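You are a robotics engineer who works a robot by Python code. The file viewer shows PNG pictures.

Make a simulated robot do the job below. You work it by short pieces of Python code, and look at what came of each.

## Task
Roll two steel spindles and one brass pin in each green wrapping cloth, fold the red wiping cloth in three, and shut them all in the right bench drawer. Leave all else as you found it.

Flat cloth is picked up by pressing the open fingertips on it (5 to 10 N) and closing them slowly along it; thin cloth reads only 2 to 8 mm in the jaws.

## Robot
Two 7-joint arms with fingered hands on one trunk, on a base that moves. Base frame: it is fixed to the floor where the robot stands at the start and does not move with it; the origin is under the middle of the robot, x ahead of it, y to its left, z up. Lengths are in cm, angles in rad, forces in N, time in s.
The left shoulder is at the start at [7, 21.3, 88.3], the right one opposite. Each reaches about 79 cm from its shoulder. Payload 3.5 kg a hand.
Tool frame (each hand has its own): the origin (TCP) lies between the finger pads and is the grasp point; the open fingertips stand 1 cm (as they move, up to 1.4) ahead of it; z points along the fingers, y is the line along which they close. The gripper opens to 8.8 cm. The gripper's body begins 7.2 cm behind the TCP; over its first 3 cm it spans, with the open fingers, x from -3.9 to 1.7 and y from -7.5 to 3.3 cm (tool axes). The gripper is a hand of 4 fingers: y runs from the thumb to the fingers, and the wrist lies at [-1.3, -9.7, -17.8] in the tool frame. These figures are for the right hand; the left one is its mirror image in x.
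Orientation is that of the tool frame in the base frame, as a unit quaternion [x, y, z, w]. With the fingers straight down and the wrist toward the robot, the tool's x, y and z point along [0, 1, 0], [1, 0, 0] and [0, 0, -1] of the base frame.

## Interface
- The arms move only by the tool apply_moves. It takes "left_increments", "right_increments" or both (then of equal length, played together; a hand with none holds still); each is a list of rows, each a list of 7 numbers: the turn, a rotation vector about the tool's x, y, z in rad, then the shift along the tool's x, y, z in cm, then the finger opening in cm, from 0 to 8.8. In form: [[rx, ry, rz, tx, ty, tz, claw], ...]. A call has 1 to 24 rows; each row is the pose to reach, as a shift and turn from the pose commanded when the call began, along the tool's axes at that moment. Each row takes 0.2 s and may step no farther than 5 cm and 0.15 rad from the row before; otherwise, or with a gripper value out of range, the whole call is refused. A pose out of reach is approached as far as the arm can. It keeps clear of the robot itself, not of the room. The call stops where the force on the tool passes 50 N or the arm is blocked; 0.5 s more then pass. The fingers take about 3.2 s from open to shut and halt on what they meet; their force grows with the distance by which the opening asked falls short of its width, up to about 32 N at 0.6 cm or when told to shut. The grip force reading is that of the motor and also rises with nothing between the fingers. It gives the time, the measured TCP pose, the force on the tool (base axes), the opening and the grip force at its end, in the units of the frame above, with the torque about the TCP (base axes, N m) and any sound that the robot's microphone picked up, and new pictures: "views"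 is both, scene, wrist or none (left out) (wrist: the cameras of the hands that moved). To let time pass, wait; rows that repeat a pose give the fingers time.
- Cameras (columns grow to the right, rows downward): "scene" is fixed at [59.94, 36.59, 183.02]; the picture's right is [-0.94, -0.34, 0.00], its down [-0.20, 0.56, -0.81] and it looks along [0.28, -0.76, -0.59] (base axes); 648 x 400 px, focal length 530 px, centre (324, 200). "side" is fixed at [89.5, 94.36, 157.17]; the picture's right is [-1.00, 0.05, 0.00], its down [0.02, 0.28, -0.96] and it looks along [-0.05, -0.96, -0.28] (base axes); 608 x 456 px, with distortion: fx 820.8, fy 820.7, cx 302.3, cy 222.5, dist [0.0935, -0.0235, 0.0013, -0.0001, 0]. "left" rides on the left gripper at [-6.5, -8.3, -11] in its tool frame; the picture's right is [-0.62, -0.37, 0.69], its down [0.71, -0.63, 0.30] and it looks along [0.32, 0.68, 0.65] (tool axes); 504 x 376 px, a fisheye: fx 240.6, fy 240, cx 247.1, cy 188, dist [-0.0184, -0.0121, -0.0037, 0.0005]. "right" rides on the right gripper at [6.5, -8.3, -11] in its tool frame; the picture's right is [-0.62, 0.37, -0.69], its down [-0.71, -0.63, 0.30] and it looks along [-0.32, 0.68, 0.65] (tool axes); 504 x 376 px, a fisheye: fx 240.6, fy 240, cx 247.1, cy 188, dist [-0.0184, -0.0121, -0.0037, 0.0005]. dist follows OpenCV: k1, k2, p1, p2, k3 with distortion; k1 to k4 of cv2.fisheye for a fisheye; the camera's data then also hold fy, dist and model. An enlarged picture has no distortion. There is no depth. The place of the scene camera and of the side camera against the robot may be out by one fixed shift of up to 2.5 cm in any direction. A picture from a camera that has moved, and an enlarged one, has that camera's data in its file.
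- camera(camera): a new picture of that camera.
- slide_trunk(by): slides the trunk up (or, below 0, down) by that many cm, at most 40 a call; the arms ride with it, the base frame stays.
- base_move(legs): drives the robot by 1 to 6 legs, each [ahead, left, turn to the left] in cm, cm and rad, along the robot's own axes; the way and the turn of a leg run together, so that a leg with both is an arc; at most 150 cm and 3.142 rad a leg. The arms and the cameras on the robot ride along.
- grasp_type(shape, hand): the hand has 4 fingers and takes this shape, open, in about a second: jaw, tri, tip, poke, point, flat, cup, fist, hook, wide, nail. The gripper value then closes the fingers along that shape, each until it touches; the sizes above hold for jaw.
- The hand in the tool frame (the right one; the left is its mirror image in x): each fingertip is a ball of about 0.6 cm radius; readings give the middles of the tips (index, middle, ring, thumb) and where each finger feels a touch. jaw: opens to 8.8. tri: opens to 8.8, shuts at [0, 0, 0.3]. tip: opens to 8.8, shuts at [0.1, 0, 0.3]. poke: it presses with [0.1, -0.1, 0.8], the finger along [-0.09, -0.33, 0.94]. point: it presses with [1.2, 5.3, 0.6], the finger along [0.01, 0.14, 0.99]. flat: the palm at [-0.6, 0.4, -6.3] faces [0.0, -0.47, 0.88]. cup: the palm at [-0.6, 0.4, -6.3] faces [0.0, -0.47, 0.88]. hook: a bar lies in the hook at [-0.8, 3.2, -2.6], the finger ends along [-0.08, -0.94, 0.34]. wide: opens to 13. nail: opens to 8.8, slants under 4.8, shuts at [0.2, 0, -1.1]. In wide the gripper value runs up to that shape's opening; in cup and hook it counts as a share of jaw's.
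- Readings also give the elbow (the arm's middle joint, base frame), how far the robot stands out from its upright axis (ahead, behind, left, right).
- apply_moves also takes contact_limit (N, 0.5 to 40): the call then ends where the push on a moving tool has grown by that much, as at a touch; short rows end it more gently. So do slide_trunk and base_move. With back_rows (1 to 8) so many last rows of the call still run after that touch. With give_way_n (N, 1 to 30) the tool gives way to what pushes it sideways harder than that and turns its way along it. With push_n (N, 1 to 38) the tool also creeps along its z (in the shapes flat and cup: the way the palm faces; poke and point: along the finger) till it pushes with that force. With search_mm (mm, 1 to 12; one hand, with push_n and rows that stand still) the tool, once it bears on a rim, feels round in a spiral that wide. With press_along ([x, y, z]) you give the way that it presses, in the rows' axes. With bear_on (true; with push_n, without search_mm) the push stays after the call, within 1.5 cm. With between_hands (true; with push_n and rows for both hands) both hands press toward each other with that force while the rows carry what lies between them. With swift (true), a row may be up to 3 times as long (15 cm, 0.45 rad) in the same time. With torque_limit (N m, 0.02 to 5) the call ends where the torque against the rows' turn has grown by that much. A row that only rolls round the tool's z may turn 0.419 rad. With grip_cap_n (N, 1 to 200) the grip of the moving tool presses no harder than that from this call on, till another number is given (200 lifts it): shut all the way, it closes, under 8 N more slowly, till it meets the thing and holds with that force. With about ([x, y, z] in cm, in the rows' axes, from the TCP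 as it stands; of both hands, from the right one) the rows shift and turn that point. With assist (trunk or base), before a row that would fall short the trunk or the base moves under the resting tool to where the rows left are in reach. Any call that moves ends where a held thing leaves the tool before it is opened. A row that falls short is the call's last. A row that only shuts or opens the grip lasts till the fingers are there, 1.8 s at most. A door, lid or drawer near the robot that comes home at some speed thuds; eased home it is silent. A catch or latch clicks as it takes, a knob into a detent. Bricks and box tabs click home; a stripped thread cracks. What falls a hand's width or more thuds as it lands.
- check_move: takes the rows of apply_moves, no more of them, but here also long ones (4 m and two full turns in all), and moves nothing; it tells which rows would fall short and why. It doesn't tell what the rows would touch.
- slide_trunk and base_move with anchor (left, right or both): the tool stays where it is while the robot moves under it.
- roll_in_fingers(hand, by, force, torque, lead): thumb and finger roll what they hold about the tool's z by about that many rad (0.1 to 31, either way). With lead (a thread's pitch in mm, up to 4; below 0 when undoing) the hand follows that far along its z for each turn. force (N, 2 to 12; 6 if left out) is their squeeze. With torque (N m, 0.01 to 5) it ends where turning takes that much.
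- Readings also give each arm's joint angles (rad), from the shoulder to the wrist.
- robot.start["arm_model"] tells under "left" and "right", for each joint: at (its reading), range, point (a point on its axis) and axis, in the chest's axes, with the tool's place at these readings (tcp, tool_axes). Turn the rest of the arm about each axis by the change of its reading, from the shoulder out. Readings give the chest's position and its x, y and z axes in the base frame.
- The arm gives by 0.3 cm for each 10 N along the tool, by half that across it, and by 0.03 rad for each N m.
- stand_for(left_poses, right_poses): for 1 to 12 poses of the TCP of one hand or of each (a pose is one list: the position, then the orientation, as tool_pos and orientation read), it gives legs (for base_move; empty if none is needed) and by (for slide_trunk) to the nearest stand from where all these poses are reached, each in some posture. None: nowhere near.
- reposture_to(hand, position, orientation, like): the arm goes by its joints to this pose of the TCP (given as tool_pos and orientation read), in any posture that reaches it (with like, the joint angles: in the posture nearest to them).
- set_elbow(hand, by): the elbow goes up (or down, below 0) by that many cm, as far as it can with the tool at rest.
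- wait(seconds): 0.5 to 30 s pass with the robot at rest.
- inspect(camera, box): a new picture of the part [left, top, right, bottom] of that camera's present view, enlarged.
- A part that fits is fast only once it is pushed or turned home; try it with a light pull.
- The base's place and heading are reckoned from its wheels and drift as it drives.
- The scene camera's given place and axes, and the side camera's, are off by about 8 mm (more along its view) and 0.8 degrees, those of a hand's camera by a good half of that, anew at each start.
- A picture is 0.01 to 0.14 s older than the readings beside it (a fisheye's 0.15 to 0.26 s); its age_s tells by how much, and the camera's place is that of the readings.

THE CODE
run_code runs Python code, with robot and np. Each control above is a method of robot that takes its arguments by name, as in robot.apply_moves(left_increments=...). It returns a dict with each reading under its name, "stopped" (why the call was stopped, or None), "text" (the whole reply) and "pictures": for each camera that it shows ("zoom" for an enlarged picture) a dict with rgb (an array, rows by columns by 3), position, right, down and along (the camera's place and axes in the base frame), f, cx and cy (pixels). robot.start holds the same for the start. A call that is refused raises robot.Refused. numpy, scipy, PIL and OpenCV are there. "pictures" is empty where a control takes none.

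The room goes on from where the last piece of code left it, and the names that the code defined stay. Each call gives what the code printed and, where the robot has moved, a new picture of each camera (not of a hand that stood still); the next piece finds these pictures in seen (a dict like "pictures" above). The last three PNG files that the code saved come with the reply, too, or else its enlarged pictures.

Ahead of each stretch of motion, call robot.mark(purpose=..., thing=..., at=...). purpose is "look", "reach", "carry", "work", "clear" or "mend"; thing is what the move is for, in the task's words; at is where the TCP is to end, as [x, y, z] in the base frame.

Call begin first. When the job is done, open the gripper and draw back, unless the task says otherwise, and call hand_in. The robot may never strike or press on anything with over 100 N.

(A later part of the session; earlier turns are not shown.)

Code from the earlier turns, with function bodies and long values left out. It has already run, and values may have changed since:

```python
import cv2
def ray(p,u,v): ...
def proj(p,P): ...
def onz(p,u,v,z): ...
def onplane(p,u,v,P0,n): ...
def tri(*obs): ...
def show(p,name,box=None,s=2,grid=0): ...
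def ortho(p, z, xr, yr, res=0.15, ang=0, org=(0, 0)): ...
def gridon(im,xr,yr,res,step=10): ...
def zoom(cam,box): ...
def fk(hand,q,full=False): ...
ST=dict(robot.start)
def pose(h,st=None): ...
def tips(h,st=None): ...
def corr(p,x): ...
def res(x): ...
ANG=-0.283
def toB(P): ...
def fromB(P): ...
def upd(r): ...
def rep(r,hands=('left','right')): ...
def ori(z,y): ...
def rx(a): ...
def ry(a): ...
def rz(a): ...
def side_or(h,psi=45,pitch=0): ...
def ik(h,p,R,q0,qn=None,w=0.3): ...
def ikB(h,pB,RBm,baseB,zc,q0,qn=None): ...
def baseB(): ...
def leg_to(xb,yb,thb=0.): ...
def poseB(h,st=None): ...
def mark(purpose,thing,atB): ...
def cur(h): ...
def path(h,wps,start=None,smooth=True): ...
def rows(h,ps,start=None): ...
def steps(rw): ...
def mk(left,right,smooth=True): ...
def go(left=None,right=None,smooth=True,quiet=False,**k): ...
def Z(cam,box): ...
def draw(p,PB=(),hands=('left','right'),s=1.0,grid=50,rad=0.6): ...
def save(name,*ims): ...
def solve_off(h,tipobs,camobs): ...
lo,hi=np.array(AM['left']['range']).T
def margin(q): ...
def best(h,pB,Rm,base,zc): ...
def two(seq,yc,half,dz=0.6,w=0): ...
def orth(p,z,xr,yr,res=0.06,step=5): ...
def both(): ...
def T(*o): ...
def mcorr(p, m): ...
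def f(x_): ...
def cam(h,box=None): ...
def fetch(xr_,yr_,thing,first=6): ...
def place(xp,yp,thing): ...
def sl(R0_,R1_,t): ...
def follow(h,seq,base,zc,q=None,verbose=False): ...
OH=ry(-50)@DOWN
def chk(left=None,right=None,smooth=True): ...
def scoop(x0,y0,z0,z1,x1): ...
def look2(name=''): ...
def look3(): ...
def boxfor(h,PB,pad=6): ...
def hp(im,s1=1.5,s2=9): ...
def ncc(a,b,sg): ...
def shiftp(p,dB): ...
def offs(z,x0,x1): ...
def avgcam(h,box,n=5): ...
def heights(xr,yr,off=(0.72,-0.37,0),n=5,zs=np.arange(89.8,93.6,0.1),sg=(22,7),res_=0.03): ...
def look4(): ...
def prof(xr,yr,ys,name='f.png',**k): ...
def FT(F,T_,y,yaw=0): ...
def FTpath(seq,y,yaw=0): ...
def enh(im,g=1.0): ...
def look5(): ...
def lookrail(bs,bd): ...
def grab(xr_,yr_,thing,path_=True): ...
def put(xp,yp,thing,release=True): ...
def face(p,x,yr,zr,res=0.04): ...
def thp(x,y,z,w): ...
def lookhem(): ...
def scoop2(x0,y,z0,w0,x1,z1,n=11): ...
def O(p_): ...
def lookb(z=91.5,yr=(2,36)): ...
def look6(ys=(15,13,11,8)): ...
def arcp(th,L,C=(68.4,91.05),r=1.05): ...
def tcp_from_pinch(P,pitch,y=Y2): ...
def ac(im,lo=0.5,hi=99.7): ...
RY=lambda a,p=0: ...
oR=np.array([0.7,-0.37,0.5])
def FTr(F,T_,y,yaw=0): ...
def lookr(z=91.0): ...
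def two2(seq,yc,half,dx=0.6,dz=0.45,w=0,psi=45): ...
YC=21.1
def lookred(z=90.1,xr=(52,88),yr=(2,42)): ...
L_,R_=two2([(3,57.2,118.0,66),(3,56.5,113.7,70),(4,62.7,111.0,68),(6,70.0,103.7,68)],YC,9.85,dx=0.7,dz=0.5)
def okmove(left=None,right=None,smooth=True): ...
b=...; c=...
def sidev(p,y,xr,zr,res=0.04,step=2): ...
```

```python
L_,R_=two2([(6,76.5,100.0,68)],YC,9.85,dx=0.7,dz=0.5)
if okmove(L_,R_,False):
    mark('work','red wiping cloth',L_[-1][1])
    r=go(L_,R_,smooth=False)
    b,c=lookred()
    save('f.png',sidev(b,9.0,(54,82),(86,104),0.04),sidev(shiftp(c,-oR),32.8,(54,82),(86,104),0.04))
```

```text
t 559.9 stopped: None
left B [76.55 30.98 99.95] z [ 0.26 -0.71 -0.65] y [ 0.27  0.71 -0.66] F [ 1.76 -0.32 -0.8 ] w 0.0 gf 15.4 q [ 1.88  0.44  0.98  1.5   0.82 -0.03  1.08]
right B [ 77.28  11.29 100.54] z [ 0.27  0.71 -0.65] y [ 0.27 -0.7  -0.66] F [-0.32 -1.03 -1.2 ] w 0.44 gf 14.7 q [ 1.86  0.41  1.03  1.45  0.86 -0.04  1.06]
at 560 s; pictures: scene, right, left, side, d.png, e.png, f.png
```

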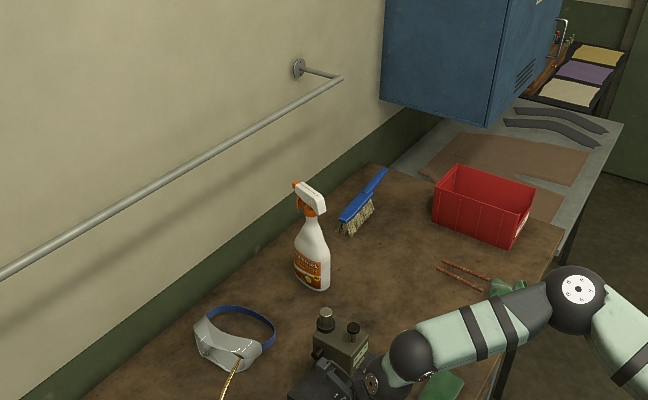

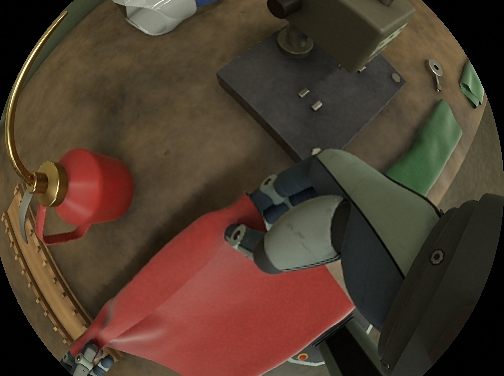

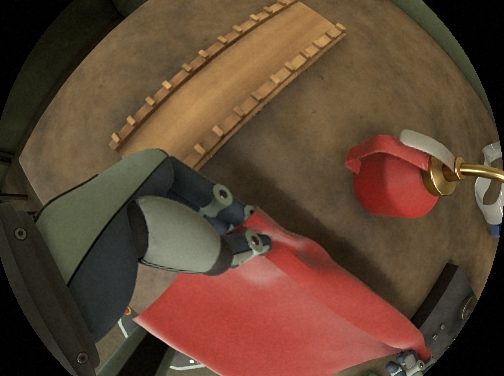

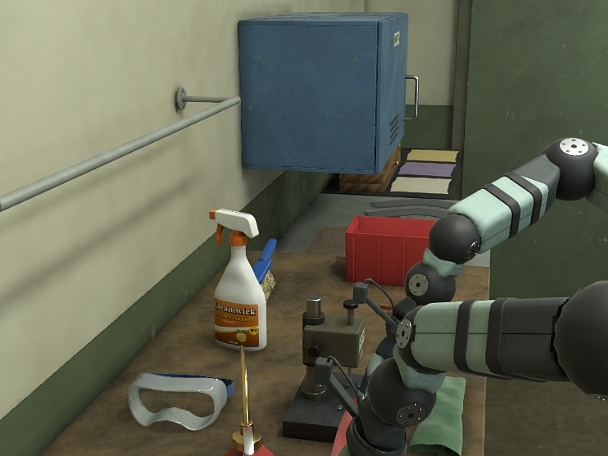

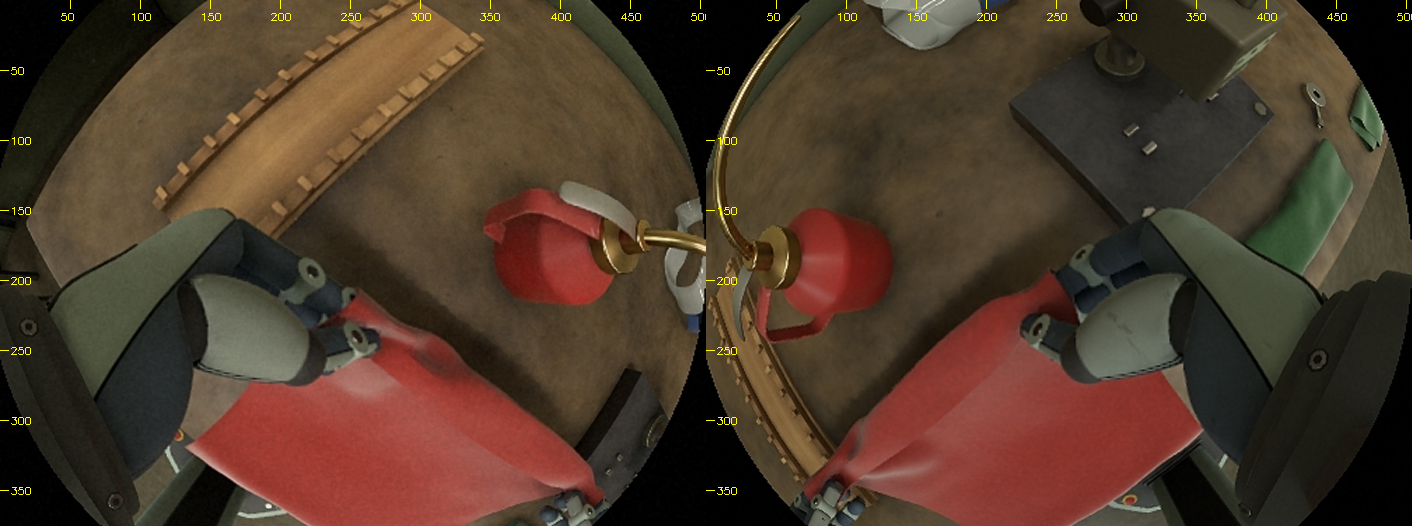

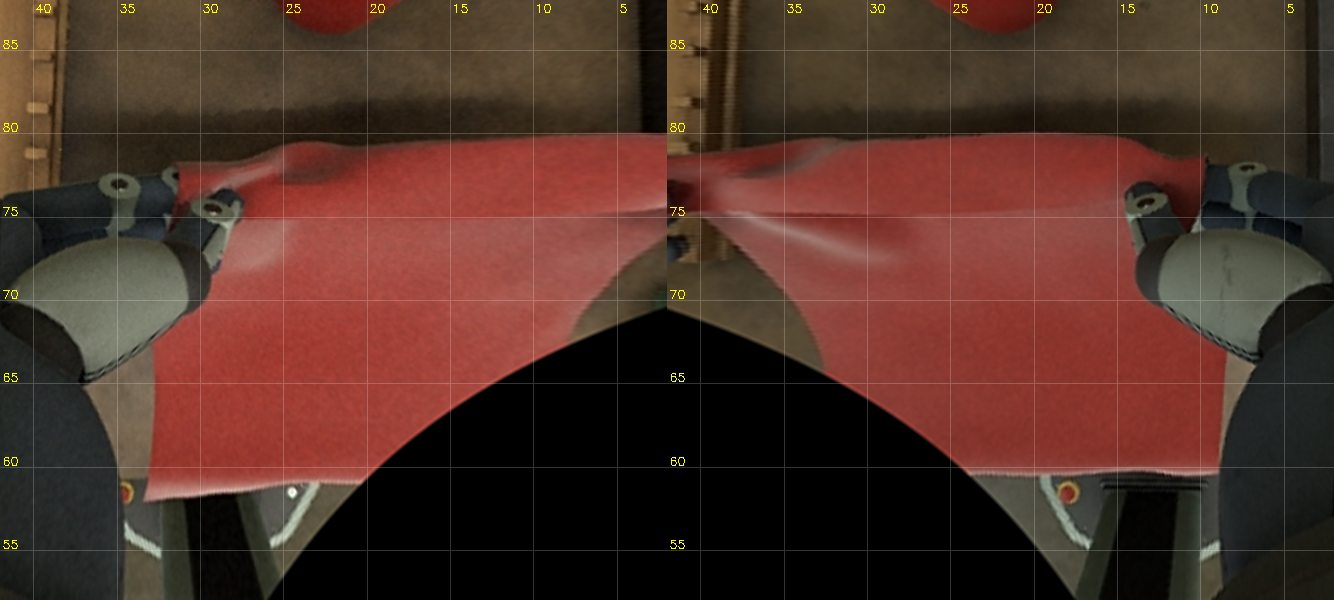

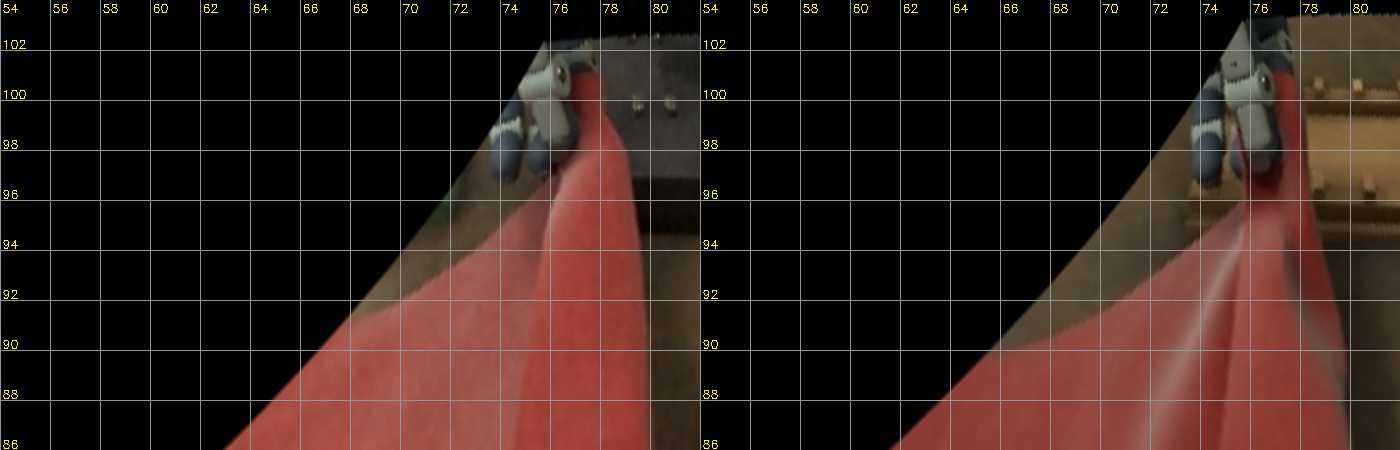

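```python
L_,R_=two2([(2,76.5,98.2,69),(2,74.6,96.7,70),(2,72.3,95.0,71),(2,70.2,93.5,72),(2,68.8,92.4,72)],YC,9.9,dx=0.7,dz=0.55)
if okmove(L_,R_,False):
    mark('work','red wiping cloth',L_[-1][1])
    r=go(L_,R_,smooth=False)
    b,c=lookred(90.5)
    save('f.png',sidev(b,9.0,(54,82),(86,98),0.04),sidev(shiftp(c,-oR),32.8,(54,82),(86,98),0.04))
```

```text
t 562.4 stopped: None
left B [68.67 30.92 92.45] z [ 0.22 -0.71 -0.67] y [ 0.21  0.71 -0.67] F [ 2.09 -0.02 -0.6 ] w 0.0 gf 14.5 q [1.78 0.51 0.93 1.75 0.77 0.16 1.19]
right B [69.45 11.21 92.85] z [ 0.22  0.7  -0.68] y [ 0.22 -0.71 -0.67] F [-0.12 -1.39 -0.7 ] w 0.44 gf 13.9 q [1.76 0.48 0.98 1.71 0.81 0.15 1.18]
at 562 s; pictures: scene, right, left, side, d.png, e.png, f.png
```

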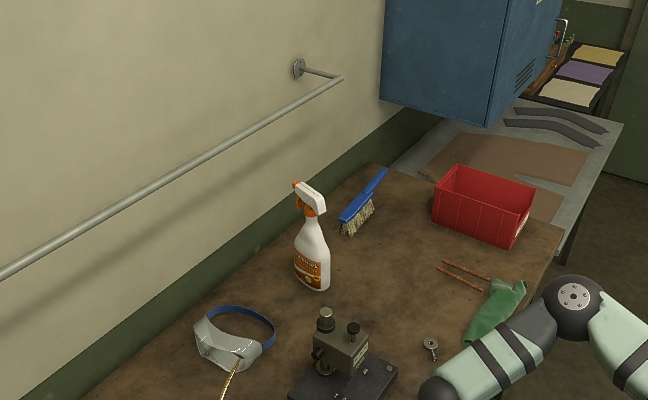

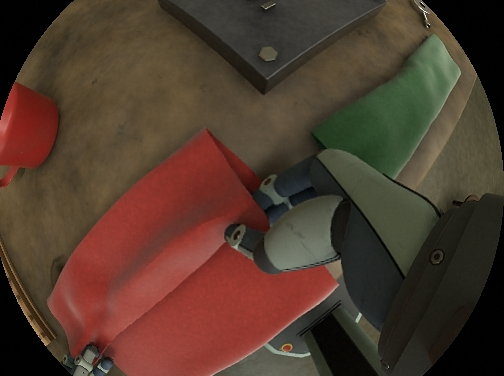

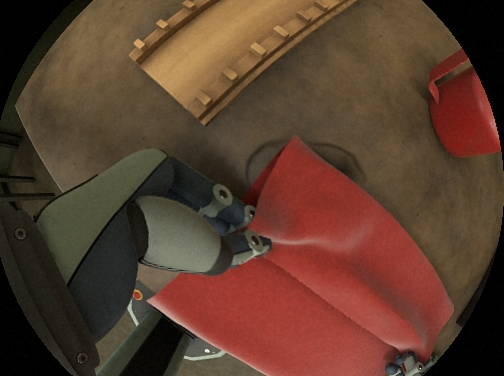

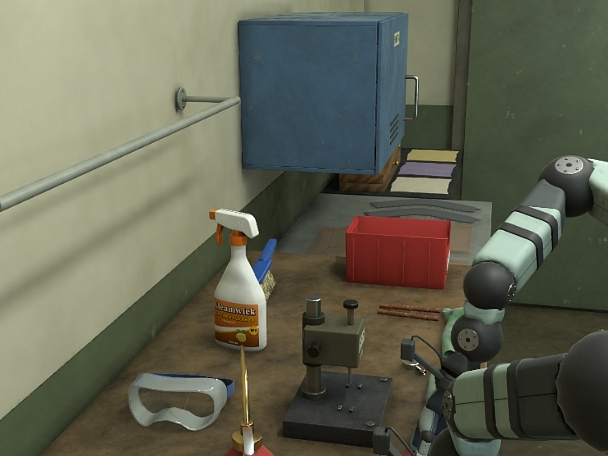

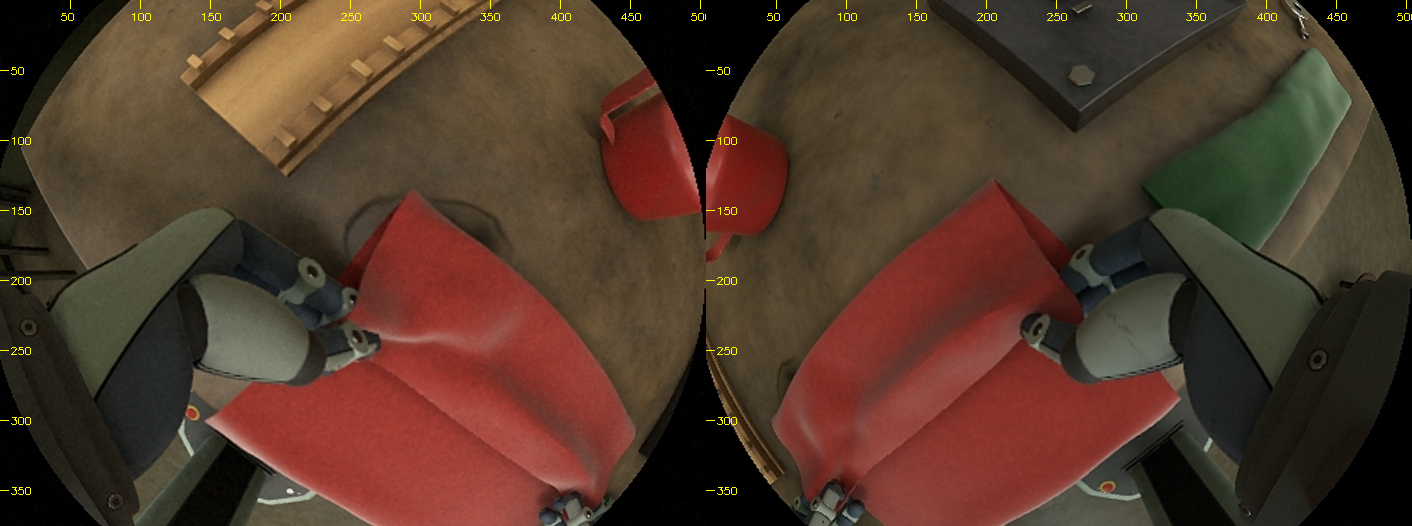

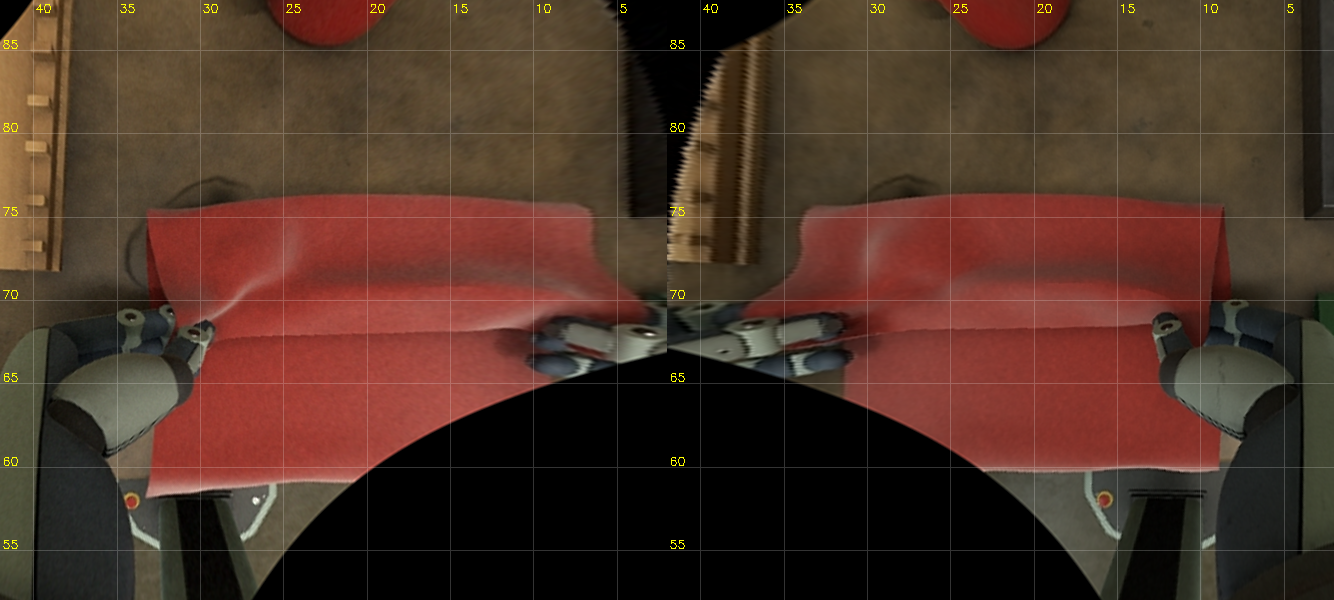

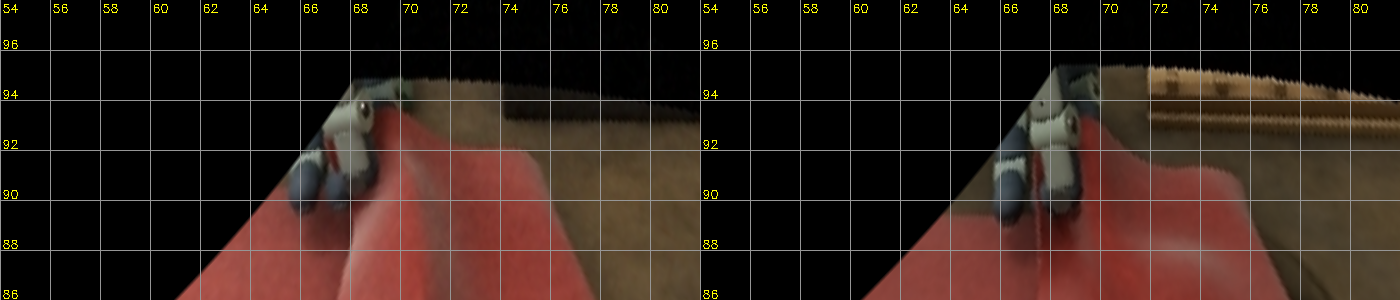

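```python
OL72=side_or('left',45,72); OR72=side_or('right',45,72)
pl=cur('left')[0]; pr=cur('right')[0]
relL=[(4,pl+[-0.1,0.2,0.35],OL72,2.6),(3,pl+[-0.2,2.6,1.3],OL72,2.6),(2,pl+[-1.0,4.5,4.5],OL72,2.8)]
relR=[(4,pr+[-0.1,-0.2,0.35],OR72,2.6),(3,pr+[-0.2,-2.5,1.4],OR72,2.6),(2,pr+[-1.0,-3.8,4.8],OR72,2.8)]
for pt in(-28,-36,-45):
  for nm,(yl,yr,xm) in dict(a=(38,3,60),b=(42,-1,58)).items():
    Lw=relL+[(7,(xm,yl,99),sl(OL72,O(pt),0.5),4.5),(8,(55.5,30.5,90.5),O(pt),5.5)]
    Rw=relR+[(7,(xm+0.7,yr,99.5),sl(OR72,O(pt),0.5),4.5),(8,(56.2,11.0,91.0),O(pt),5.5)]
    kw=mk(Lw,Rw); print(pt,nm,np.round(steps(kw['left_increments']),3),[l[:230] for l in robot.check_move(**kw)['text'].split('\n') if 'fingertips at' not in l])
print(lo,hi)
```

```text
-28 a [2.36 0.13] ["left hand would fall short: row 21, 22, 23, 24 (row 21: the arm would meet the robot's body; short by 1.2 cm and 0.07 rad; another posture of the arm reaches the last pose; with assist the robot looks for a place from which the ro", 'right hand would fall short: row 21, 22, 23, 24 (row 21: joint 2, 5 at its end (1 is at the shoulder); short by 0.7 cm and 0.035 rad; another posture of the arm reaches the last pose; with assist the robot looks for a place from w']
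-28 b [3.1  0.13] ['left hand would fall short: row 19, 21, 22, 23, 24 (row 19: joint 4, 5 at its end (1 is at the shoulder); short by 0.7 cm and 0.052 rad; another posture of the arm reaches the last pose; with assist the robot looks for a place fro', "right hand would fall short: row 21, 22, 23, 24 (row 21: the arm would meet the robot's body; short by 1.6 cm and 0.087 rad; another posture of the arm reaches the last pose; with assist the robot looks for a place from which the "]
-36 a [2.36 0.13] ['left hand would fall short: row 20, 21, 22, 23, 24 (row 20: joint 2, 5 at its end (1 is at the shoulder); short by 1.5 cm and 0.122 rad; another posture of the arm reaches the last pose; with assist the robot looks for a place fro', "right hand would fall short: row 20, 21, 22, 23, 24 (row 20: the arm would meet the robot's body; short by 1.1 cm and 0.087 rad; another posture of the arm reaches the last pose; with assist the robot looks for a place from which "]
-36 b [3.1  0.13] ['left hand would fall short: row 18, 19, 20, 21, 22, 23, 24 (row 18: joint 4 at its end (1 is at the shoulder); short by 0.9 cm and 0.122 rad; another posture of the arm reaches the last pose; with assist the robot looks for a plac', 'right hand would fall short: row 19, 20, 21, 22, 23, 24 (row 19: joint 4, 5 at its end (1 is at the shoulder); short by 1.3 cm and 0.122 rad; another posture of the arm reaches the last pose; with assist the robot looks for a plac']
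-45 a [2.36 0.14] ['left hand would fall short: row 19, 20, 21, 22, 23, 24 (row 19: joint 5 at its end (1 is at the shoulder); short by 1.4 cm and 0.14 rad; the last pose is in reach with the trunk moved by -80.0 cm; with assist the robot looks for a', 'right hand would fall short: row 19, 20, 21, 22, 23, 24 (row 19: joint 5 at its end (1 is at the shoulder); short by 1.2 cm and 0.105 rad; no clear posture reaches the last pose from here; it does with the base 0.0 cm ahead and 10']
-45 b [3.1  0.14] ['left hand would fall short: row 17, 18, 19, 20, 21, 22, 23, 24 (row 17: joint 4, 5 at its end (1 is at the shoulder); short by 0.5 cm and 0.087 rad; the last pose is in reach with the trunk moved by -80.0 cm; with assist the robot', 'right hand would fall short: row 18, 19, 20, 21, 22, 23, 24 (row 18: joint 4, 5 at its end (1 is at the shoulder); short by 1.0 cm and 0.122 rad; no clear posture reaches the last pose from here; it does with the base 0.0 cm ahead']
[-1.15 -0.4  -2.57  0.03 -1.47 -2.01 -3.  ] [2.97 2.57 2.57 2.51 1.47 2.01 3.  ]
at 562 s; pictures: scene, side
```

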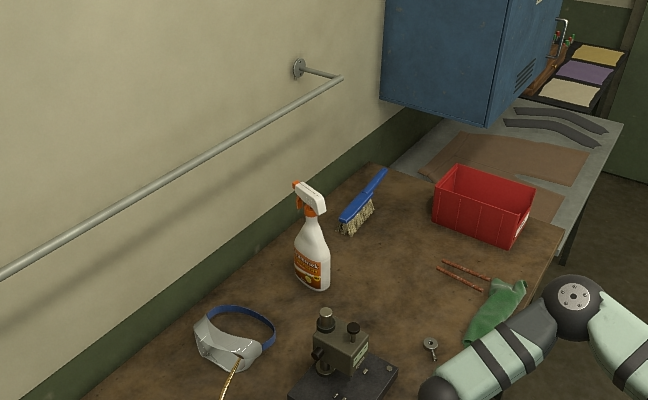

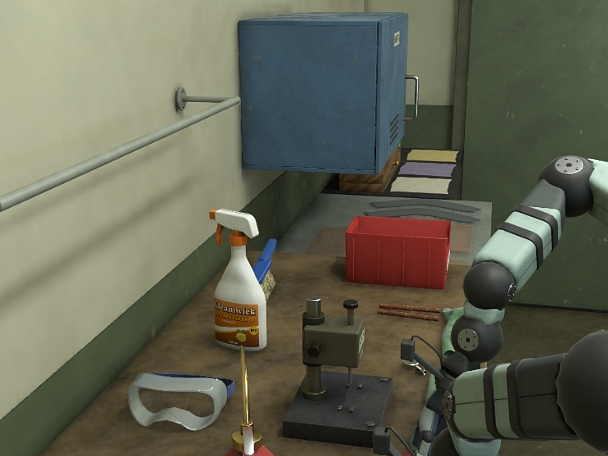

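```python
Lw=relL+[(5,(67.0,38.0,99.5),sl(OL72,OH,0.28),4.5)]
Rw=relR+[(5,(67.7,3.0,100.5),sl(OR72,OH,0.28),4.5)]
if okmove(Lw,Rw):
    mark('clear','red wiping cloth',(57.5,38,99.5))
    r=go(Lw,Rw)
    b,c=lookred(90.5); save('f.png',orth(b,90.5,(52,88),(2,42),0.06),orth(shiftp(c,-oR),90.5,(52,88),(2,42),0.06))
    r=upd(robot.base_move(legs=[leg_to(6.3,21.0)])); rep(r); print(baseB())
    b,c=lookred(90.5)
```

```text
t 565.8 stopped: None
left B [67.1  38.04 99.6 ] z [ 0.29 -0.47 -0.83] y [ 0.56  0.79 -0.26] F [ 1.2  -0.17 -0.7 ] w 4.32 gf 0.0 q [2.05 0.59 0.83 2.09 0.98 0.49 1.02]
right B [ 67.7    2.99 100.54] z [ 0.28  0.48 -0.83] y [ 0.56 -0.79 -0.26] F [-0.28 -1.54 -0.8 ] w 4.32 gf 0.0 q [2.05 0.62 0.88 2.07 1.01 0.45 0.98]
t 567.6 stopped: None
left B [57.71 38.24 99.56] z [ 0.29 -0.48 -0.83] y [ 0.56  0.79 -0.26] F [1.33 0.07 0.2 ] w 4.32 gf 0.1 q [2.05 0.59 0.83 2.09 0.98 0.48 1.02]
right B [ 58.28   3.16 100.53] z [ 0.28  0.47 -0.83] y [ 0.55 -0.79 -0.26] F [-0.34 -1.35 -0.8 ] w 4.32 gf 0.1 q [2.05 0.62 0.88 2.06 1.01 0.45 0.97]
[ 6.7  21.16  0.  ]
at 568 s; pictures: scene, right, left, side, f.png, d.png, e.png
```

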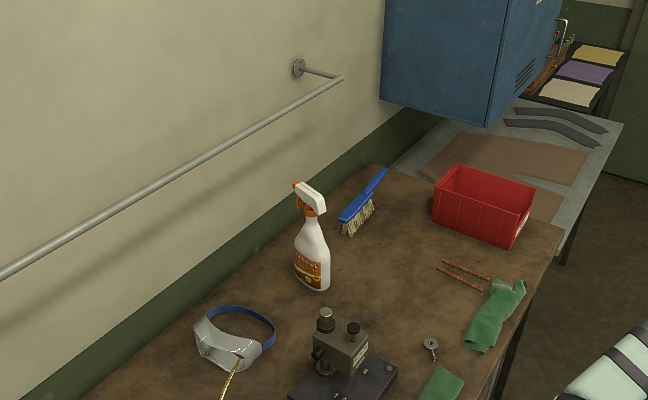

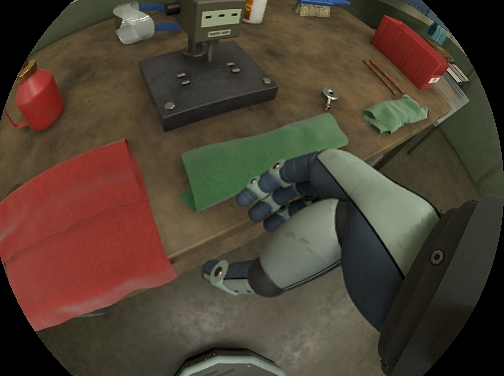

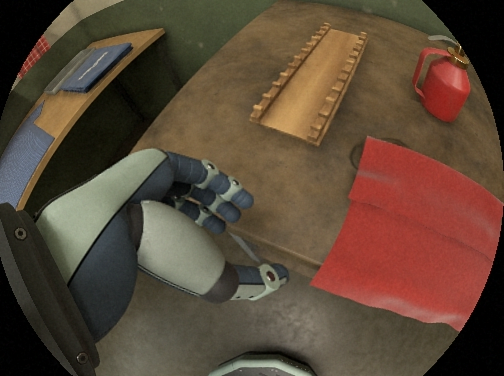

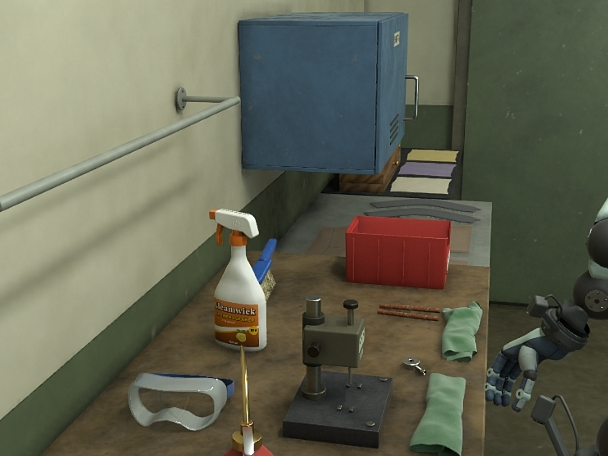

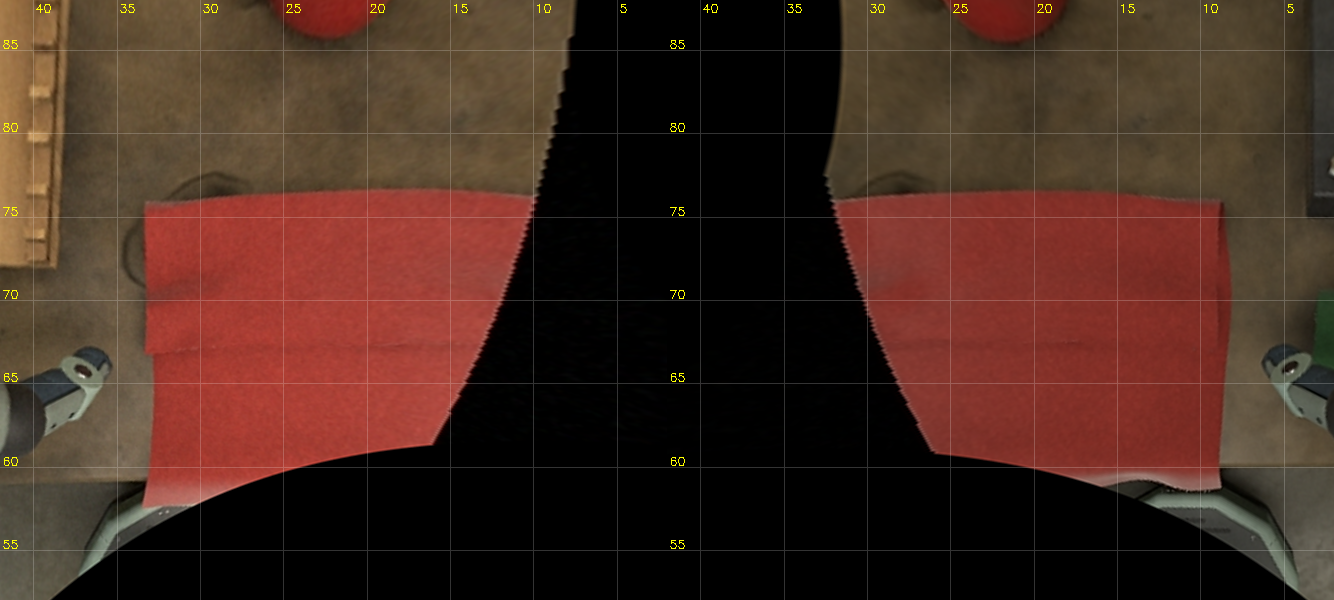

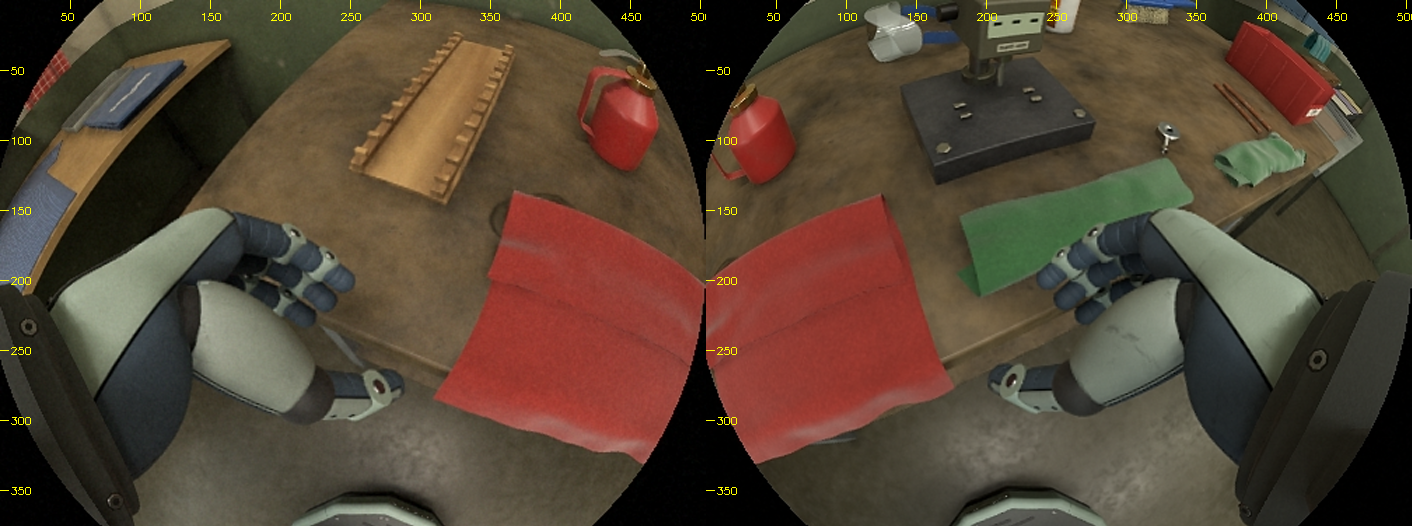

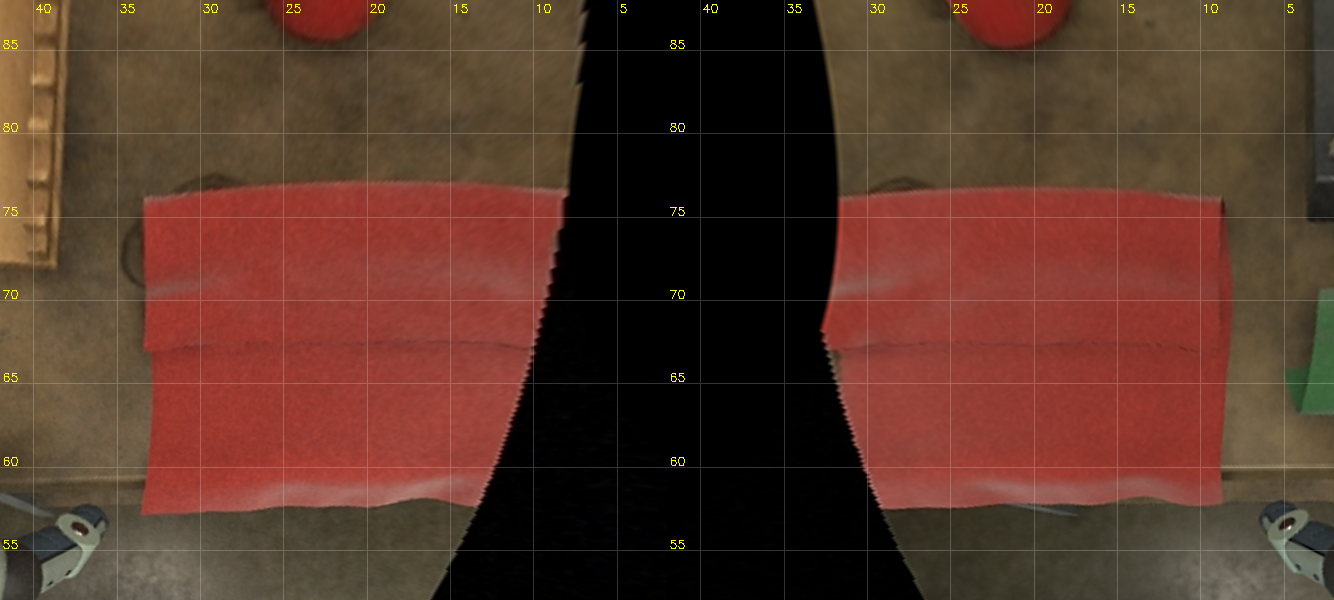

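```python
YL,YR=30.6,11.1
pl0,Rl0,_=cur('left'); pr0,Rr0,_=cur('right')
found=None
for yl,yr,xm in((40,2,57),(44,-2,57),(38,4,58),(48,-6,57)):
    Lw=[(5,(xm,yl,96.5),sl(Rl0,OH,0.38),5.8),(8,(55.0,YL,89.6),OH,5.8)]
    Rw=[(5,(xm+0.7,yr,97),sl(Rr0,OH,0.38),6.2),(8,(56.0,YR,89.5),OH,6.2)]
    print(steps(mk(Lw,Rw)['left_increments']))
    if okmove(Lw,Rw): found=(Lw,Rw); break
if found:
    mark('reach','red wiping cloth',thp(58.4,YL,86.7,5.8))
    r=go(*found)
    b=cam('left'); c=cam('right'); save('d.png',draw(b,s=1.4,hands=()),draw(c,s=1.4,hands=()))
    save('e.png',face(b,58.2,(20,38),(82,94),0.03),face(c,59.2,(3,21),(82,94),0.03))
    print(toB(ST['left_elbow']),toB(ST['right_elbow']))
```

```text
(np.float64(2.28), np.float64(0.11))
['left hand would fall short: row 9, 10, 11, 12, 13 (row 9: joint 2, 5 at its end (1 is at the shoulder); short by 1.3 cm and 0.105 rad; another posture of the arm reaches the last pose; with assist the robot looks for a place from which the rows are in reach)', "right hand would fall short: row 9, 10, 11, 12, 13 (row 9: the arm would meet the robot's body; short by 1.0 cm and 0.07 rad; another posture of the arm reaches the last pose; with assist the robot looks for a place from which the rows are in reach)"]
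(np.float64(3.36), np.float64(0.11))
t 571.3 stopped: None
left B [55.   30.66 89.57] z [ 0.77  0.   -0.64] y [0.64 0.   0.77] F [ 0.42 -0.71  0.6 ] w 5.68 gf 0.1 q [1.32 0.23 0.77 1.83 0.89 1.96 0.11]
right B [55.96 11.18 89.54] z [ 0.77 -0.   -0.64] y [ 0.64 -0.    0.77] F [ 0.1  -1.43 -0.4 ] w 6.09 gf 0.0 q [1.36 0.19 0.7  1.81 0.81 1.91 0.09]
[ 41.26  46.88 115.8 ] [ 41.68  -4.02 116.89]
at 571 s; pictures: scene, right, left, side, d.png, e.png
```

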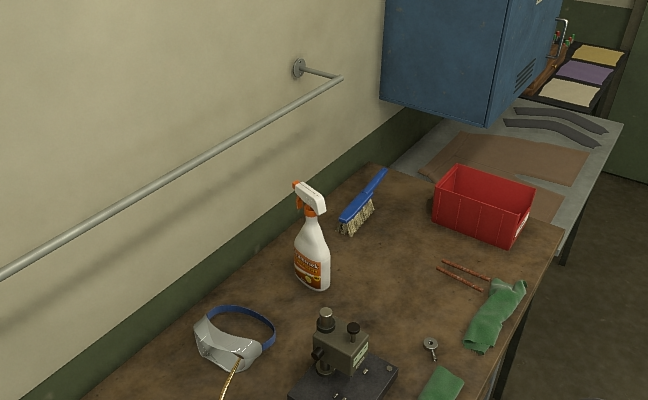

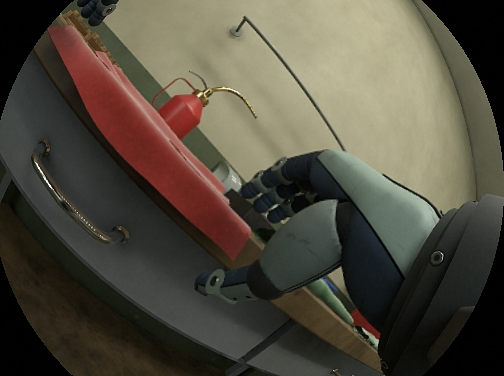

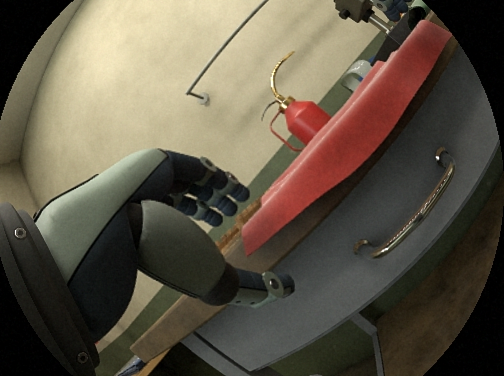

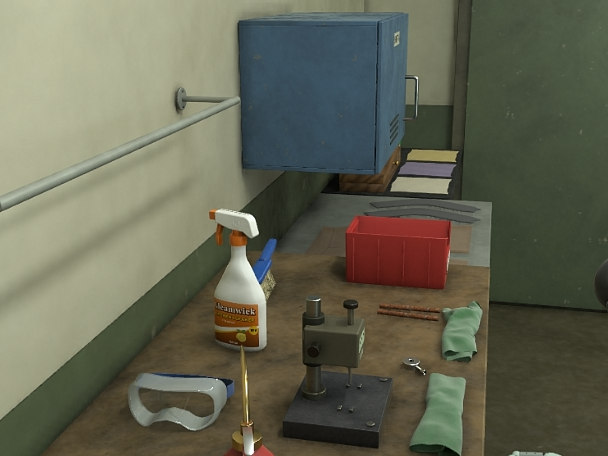

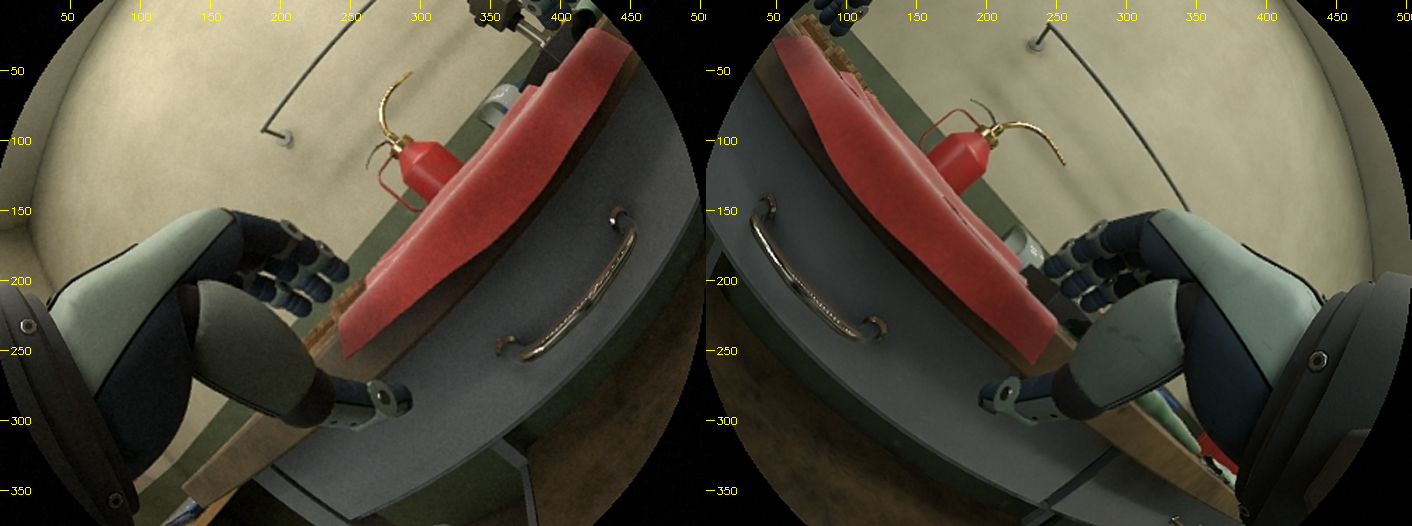

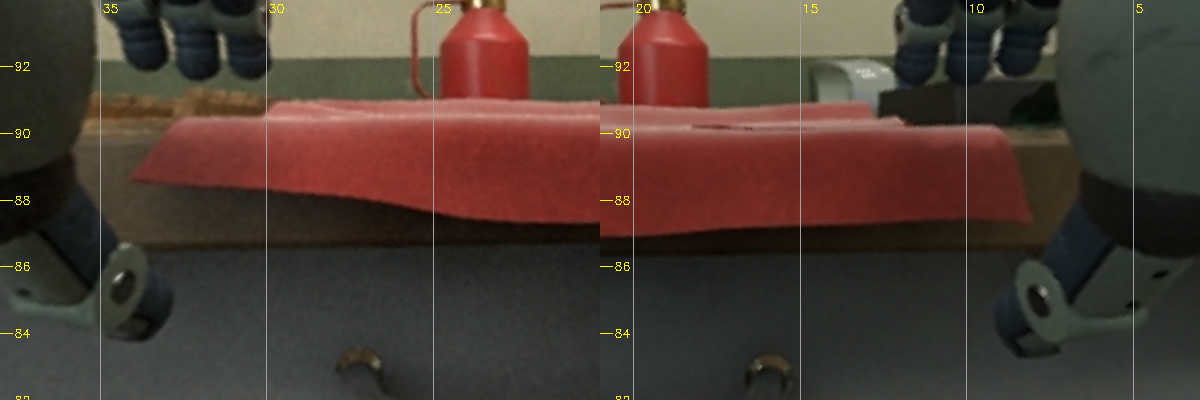

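```python
mark('reach','red wiping cloth',thp(58.4,YL,86.7,5.8))
Lw=[(2,(57.0,YL,89.35),OH,5.8),(4,thp(58.4,YL,86.7,5.8),OH,5.8)]
Rw=[(2,(58.0,YR,88.9),OH,6.2),(4,thp(59.55,YR,85.95,6.2),OH,6.2)]
if okmove(Lw,Rw):
    r=go(Lw,Rw,contact_limit=4)
    print([np.round(toB(t),2) for t in tips('left')],[np.round(toB(t),2) for t in tips('right')])
    b=cam('left',[150,150,350,350]); c=cam('right',[150,150,350,350]); save('d.png',ac(draw(b,s=1.4,hands=())),ac(draw(c,s=1.4,hands=())))
```

```text
t 574.9 stopped: None
left B [60.43 30.54 89.5 ] z [ 0.77  0.   -0.64] y [0.64 0.   0.77] F [ 1.34 -0.65  0.6 ] w 5.68 gf 0.1 q [1.42 0.1  0.65 1.66 0.9  1.75 0.24]
right B [61.85 11.03 88.92] z [ 0.77  0.01 -0.64] y [0.64 0.   0.77] F [-0.36 -1.25 -0.8 ] w 6.09 gf 0.0 q [1.45 0.04 0.54 1.61 0.8  1.67 0.25]
[array([62.92, 30.05, 92.  ]), array([62.97, 31.44, 92.03]), array([62.73, 32.84, 92.14]), array([58.32, 30.58, 86.56])] [array([64.49, 11.58, 91.54]), array([64.47, 10.04, 91.51]), array([64.21,  8.74, 91.75]), array([59.63, 10.98, 85.94])]
at 575 s; pictures: scene, right, left, side, d.png
```

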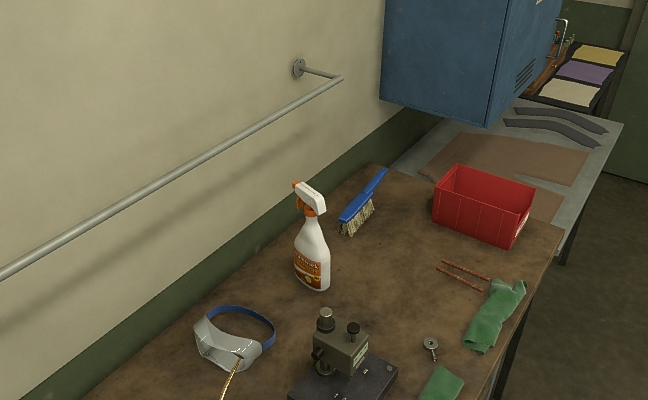

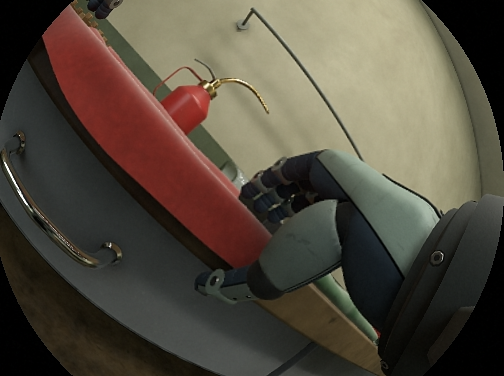

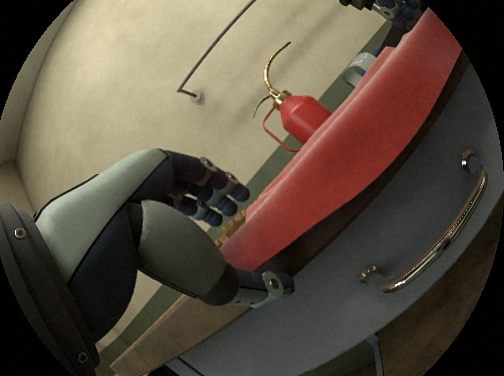

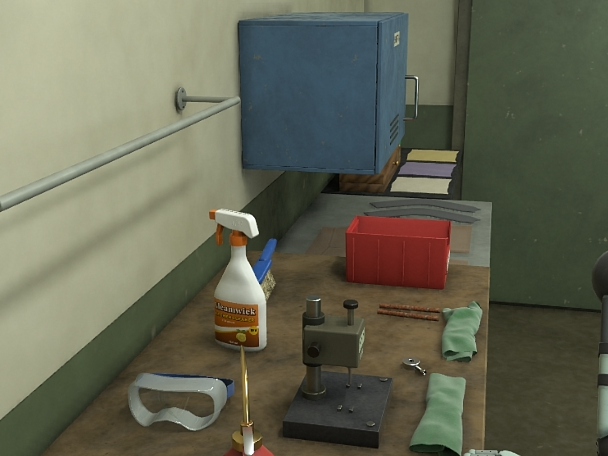

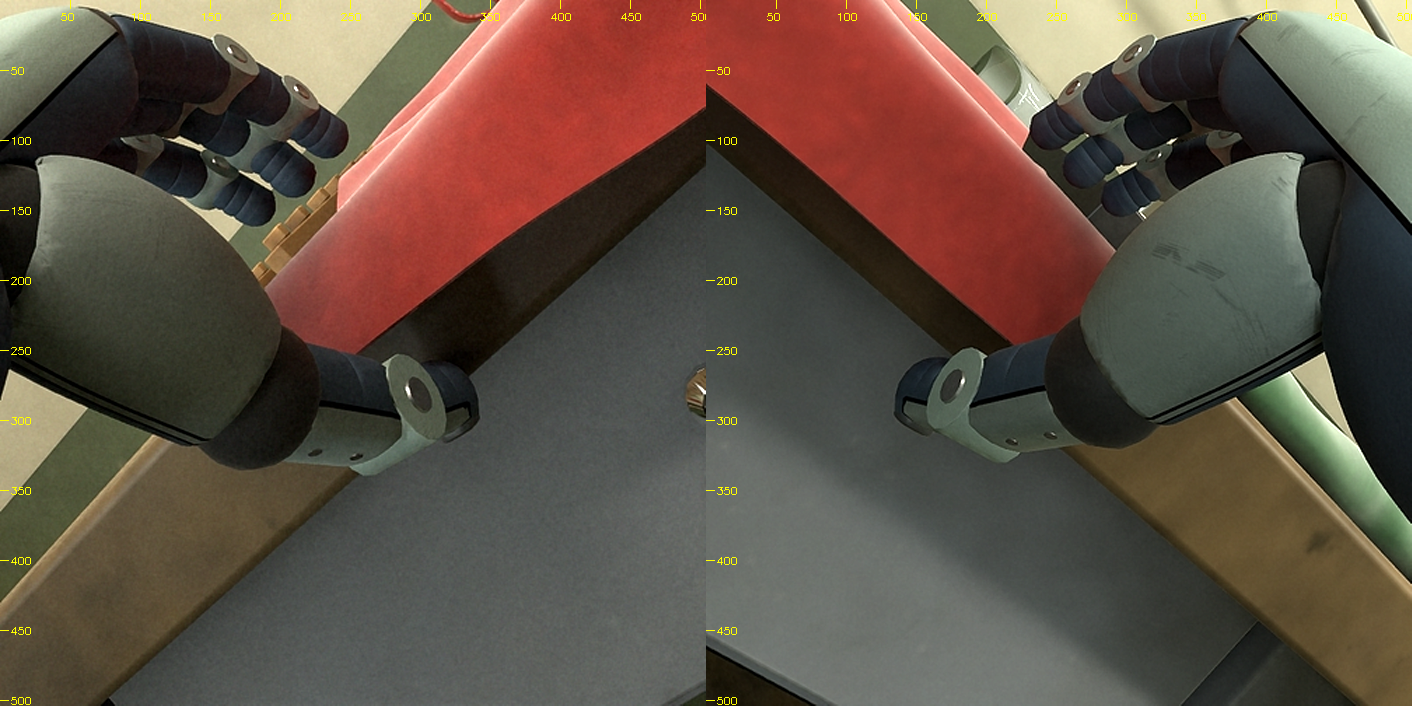

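```python
Lw=scoop2(58.4,YL,86.7,5.8,58.4,89.95); Rw=scoop2(59.5,YR,85.95,6.2,58.8,90.05)
mark('work','red wiping cloth',Lw[-2][1])
if okmove(Lw,Rw,False):
    r=go(Lw,Rw,smooth=False,grip_cap_n=15)
    print([np.round(toB(t),2) for t in tips('left')],[np.round(toB(t),2) for t in tips('right')])
    b=cam('left',[170,130,370,330]); c=cam('right',[130,130,330,330]); save('d.png',ac(draw(b,s=1.4,hands=())),ac(draw(c,s=1.4,hands=())))
    print(toB(ST['left_elbow']),toB(ST['right_elbow']))
```

```text
t 578.1 stopped: None
left B [58.69 30.54 90.73] z [ 0.77 -0.   -0.63] y [ 0.63 -0.01  0.77] F [0.96 0.28 4.3 ] w 0.0 gf 7.9 q [1.4  0.17 0.73 1.75 0.95 1.84 0.21]
right B [59.05 11.12 90.68] z [ 0.77 -0.   -0.64] y [ 0.64 -0.    0.77] F [ 0.09 -1.02 -0.9 ] w 0.0 gf 15.4 q [1.44 0.15 0.67 1.76 0.82 1.8  0.14]
[array([59.29, 30.24, 90.79]), array([59.36, 31.52, 90.59]), array([58.62, 32.84, 90.57]), array([58.48, 30.66, 90.11])] [array([59.6 , 11.5 , 90.73]), array([59.43, 10.25, 90.48]), array([59. ,  8.8, 90.5]), array([58.83, 11.1 , 89.89])]
[ 42.11  45.36 118.02] [ 42.33  -3.   119.09]
at 579 s; pictures: scene, right, left, side, d.png
```

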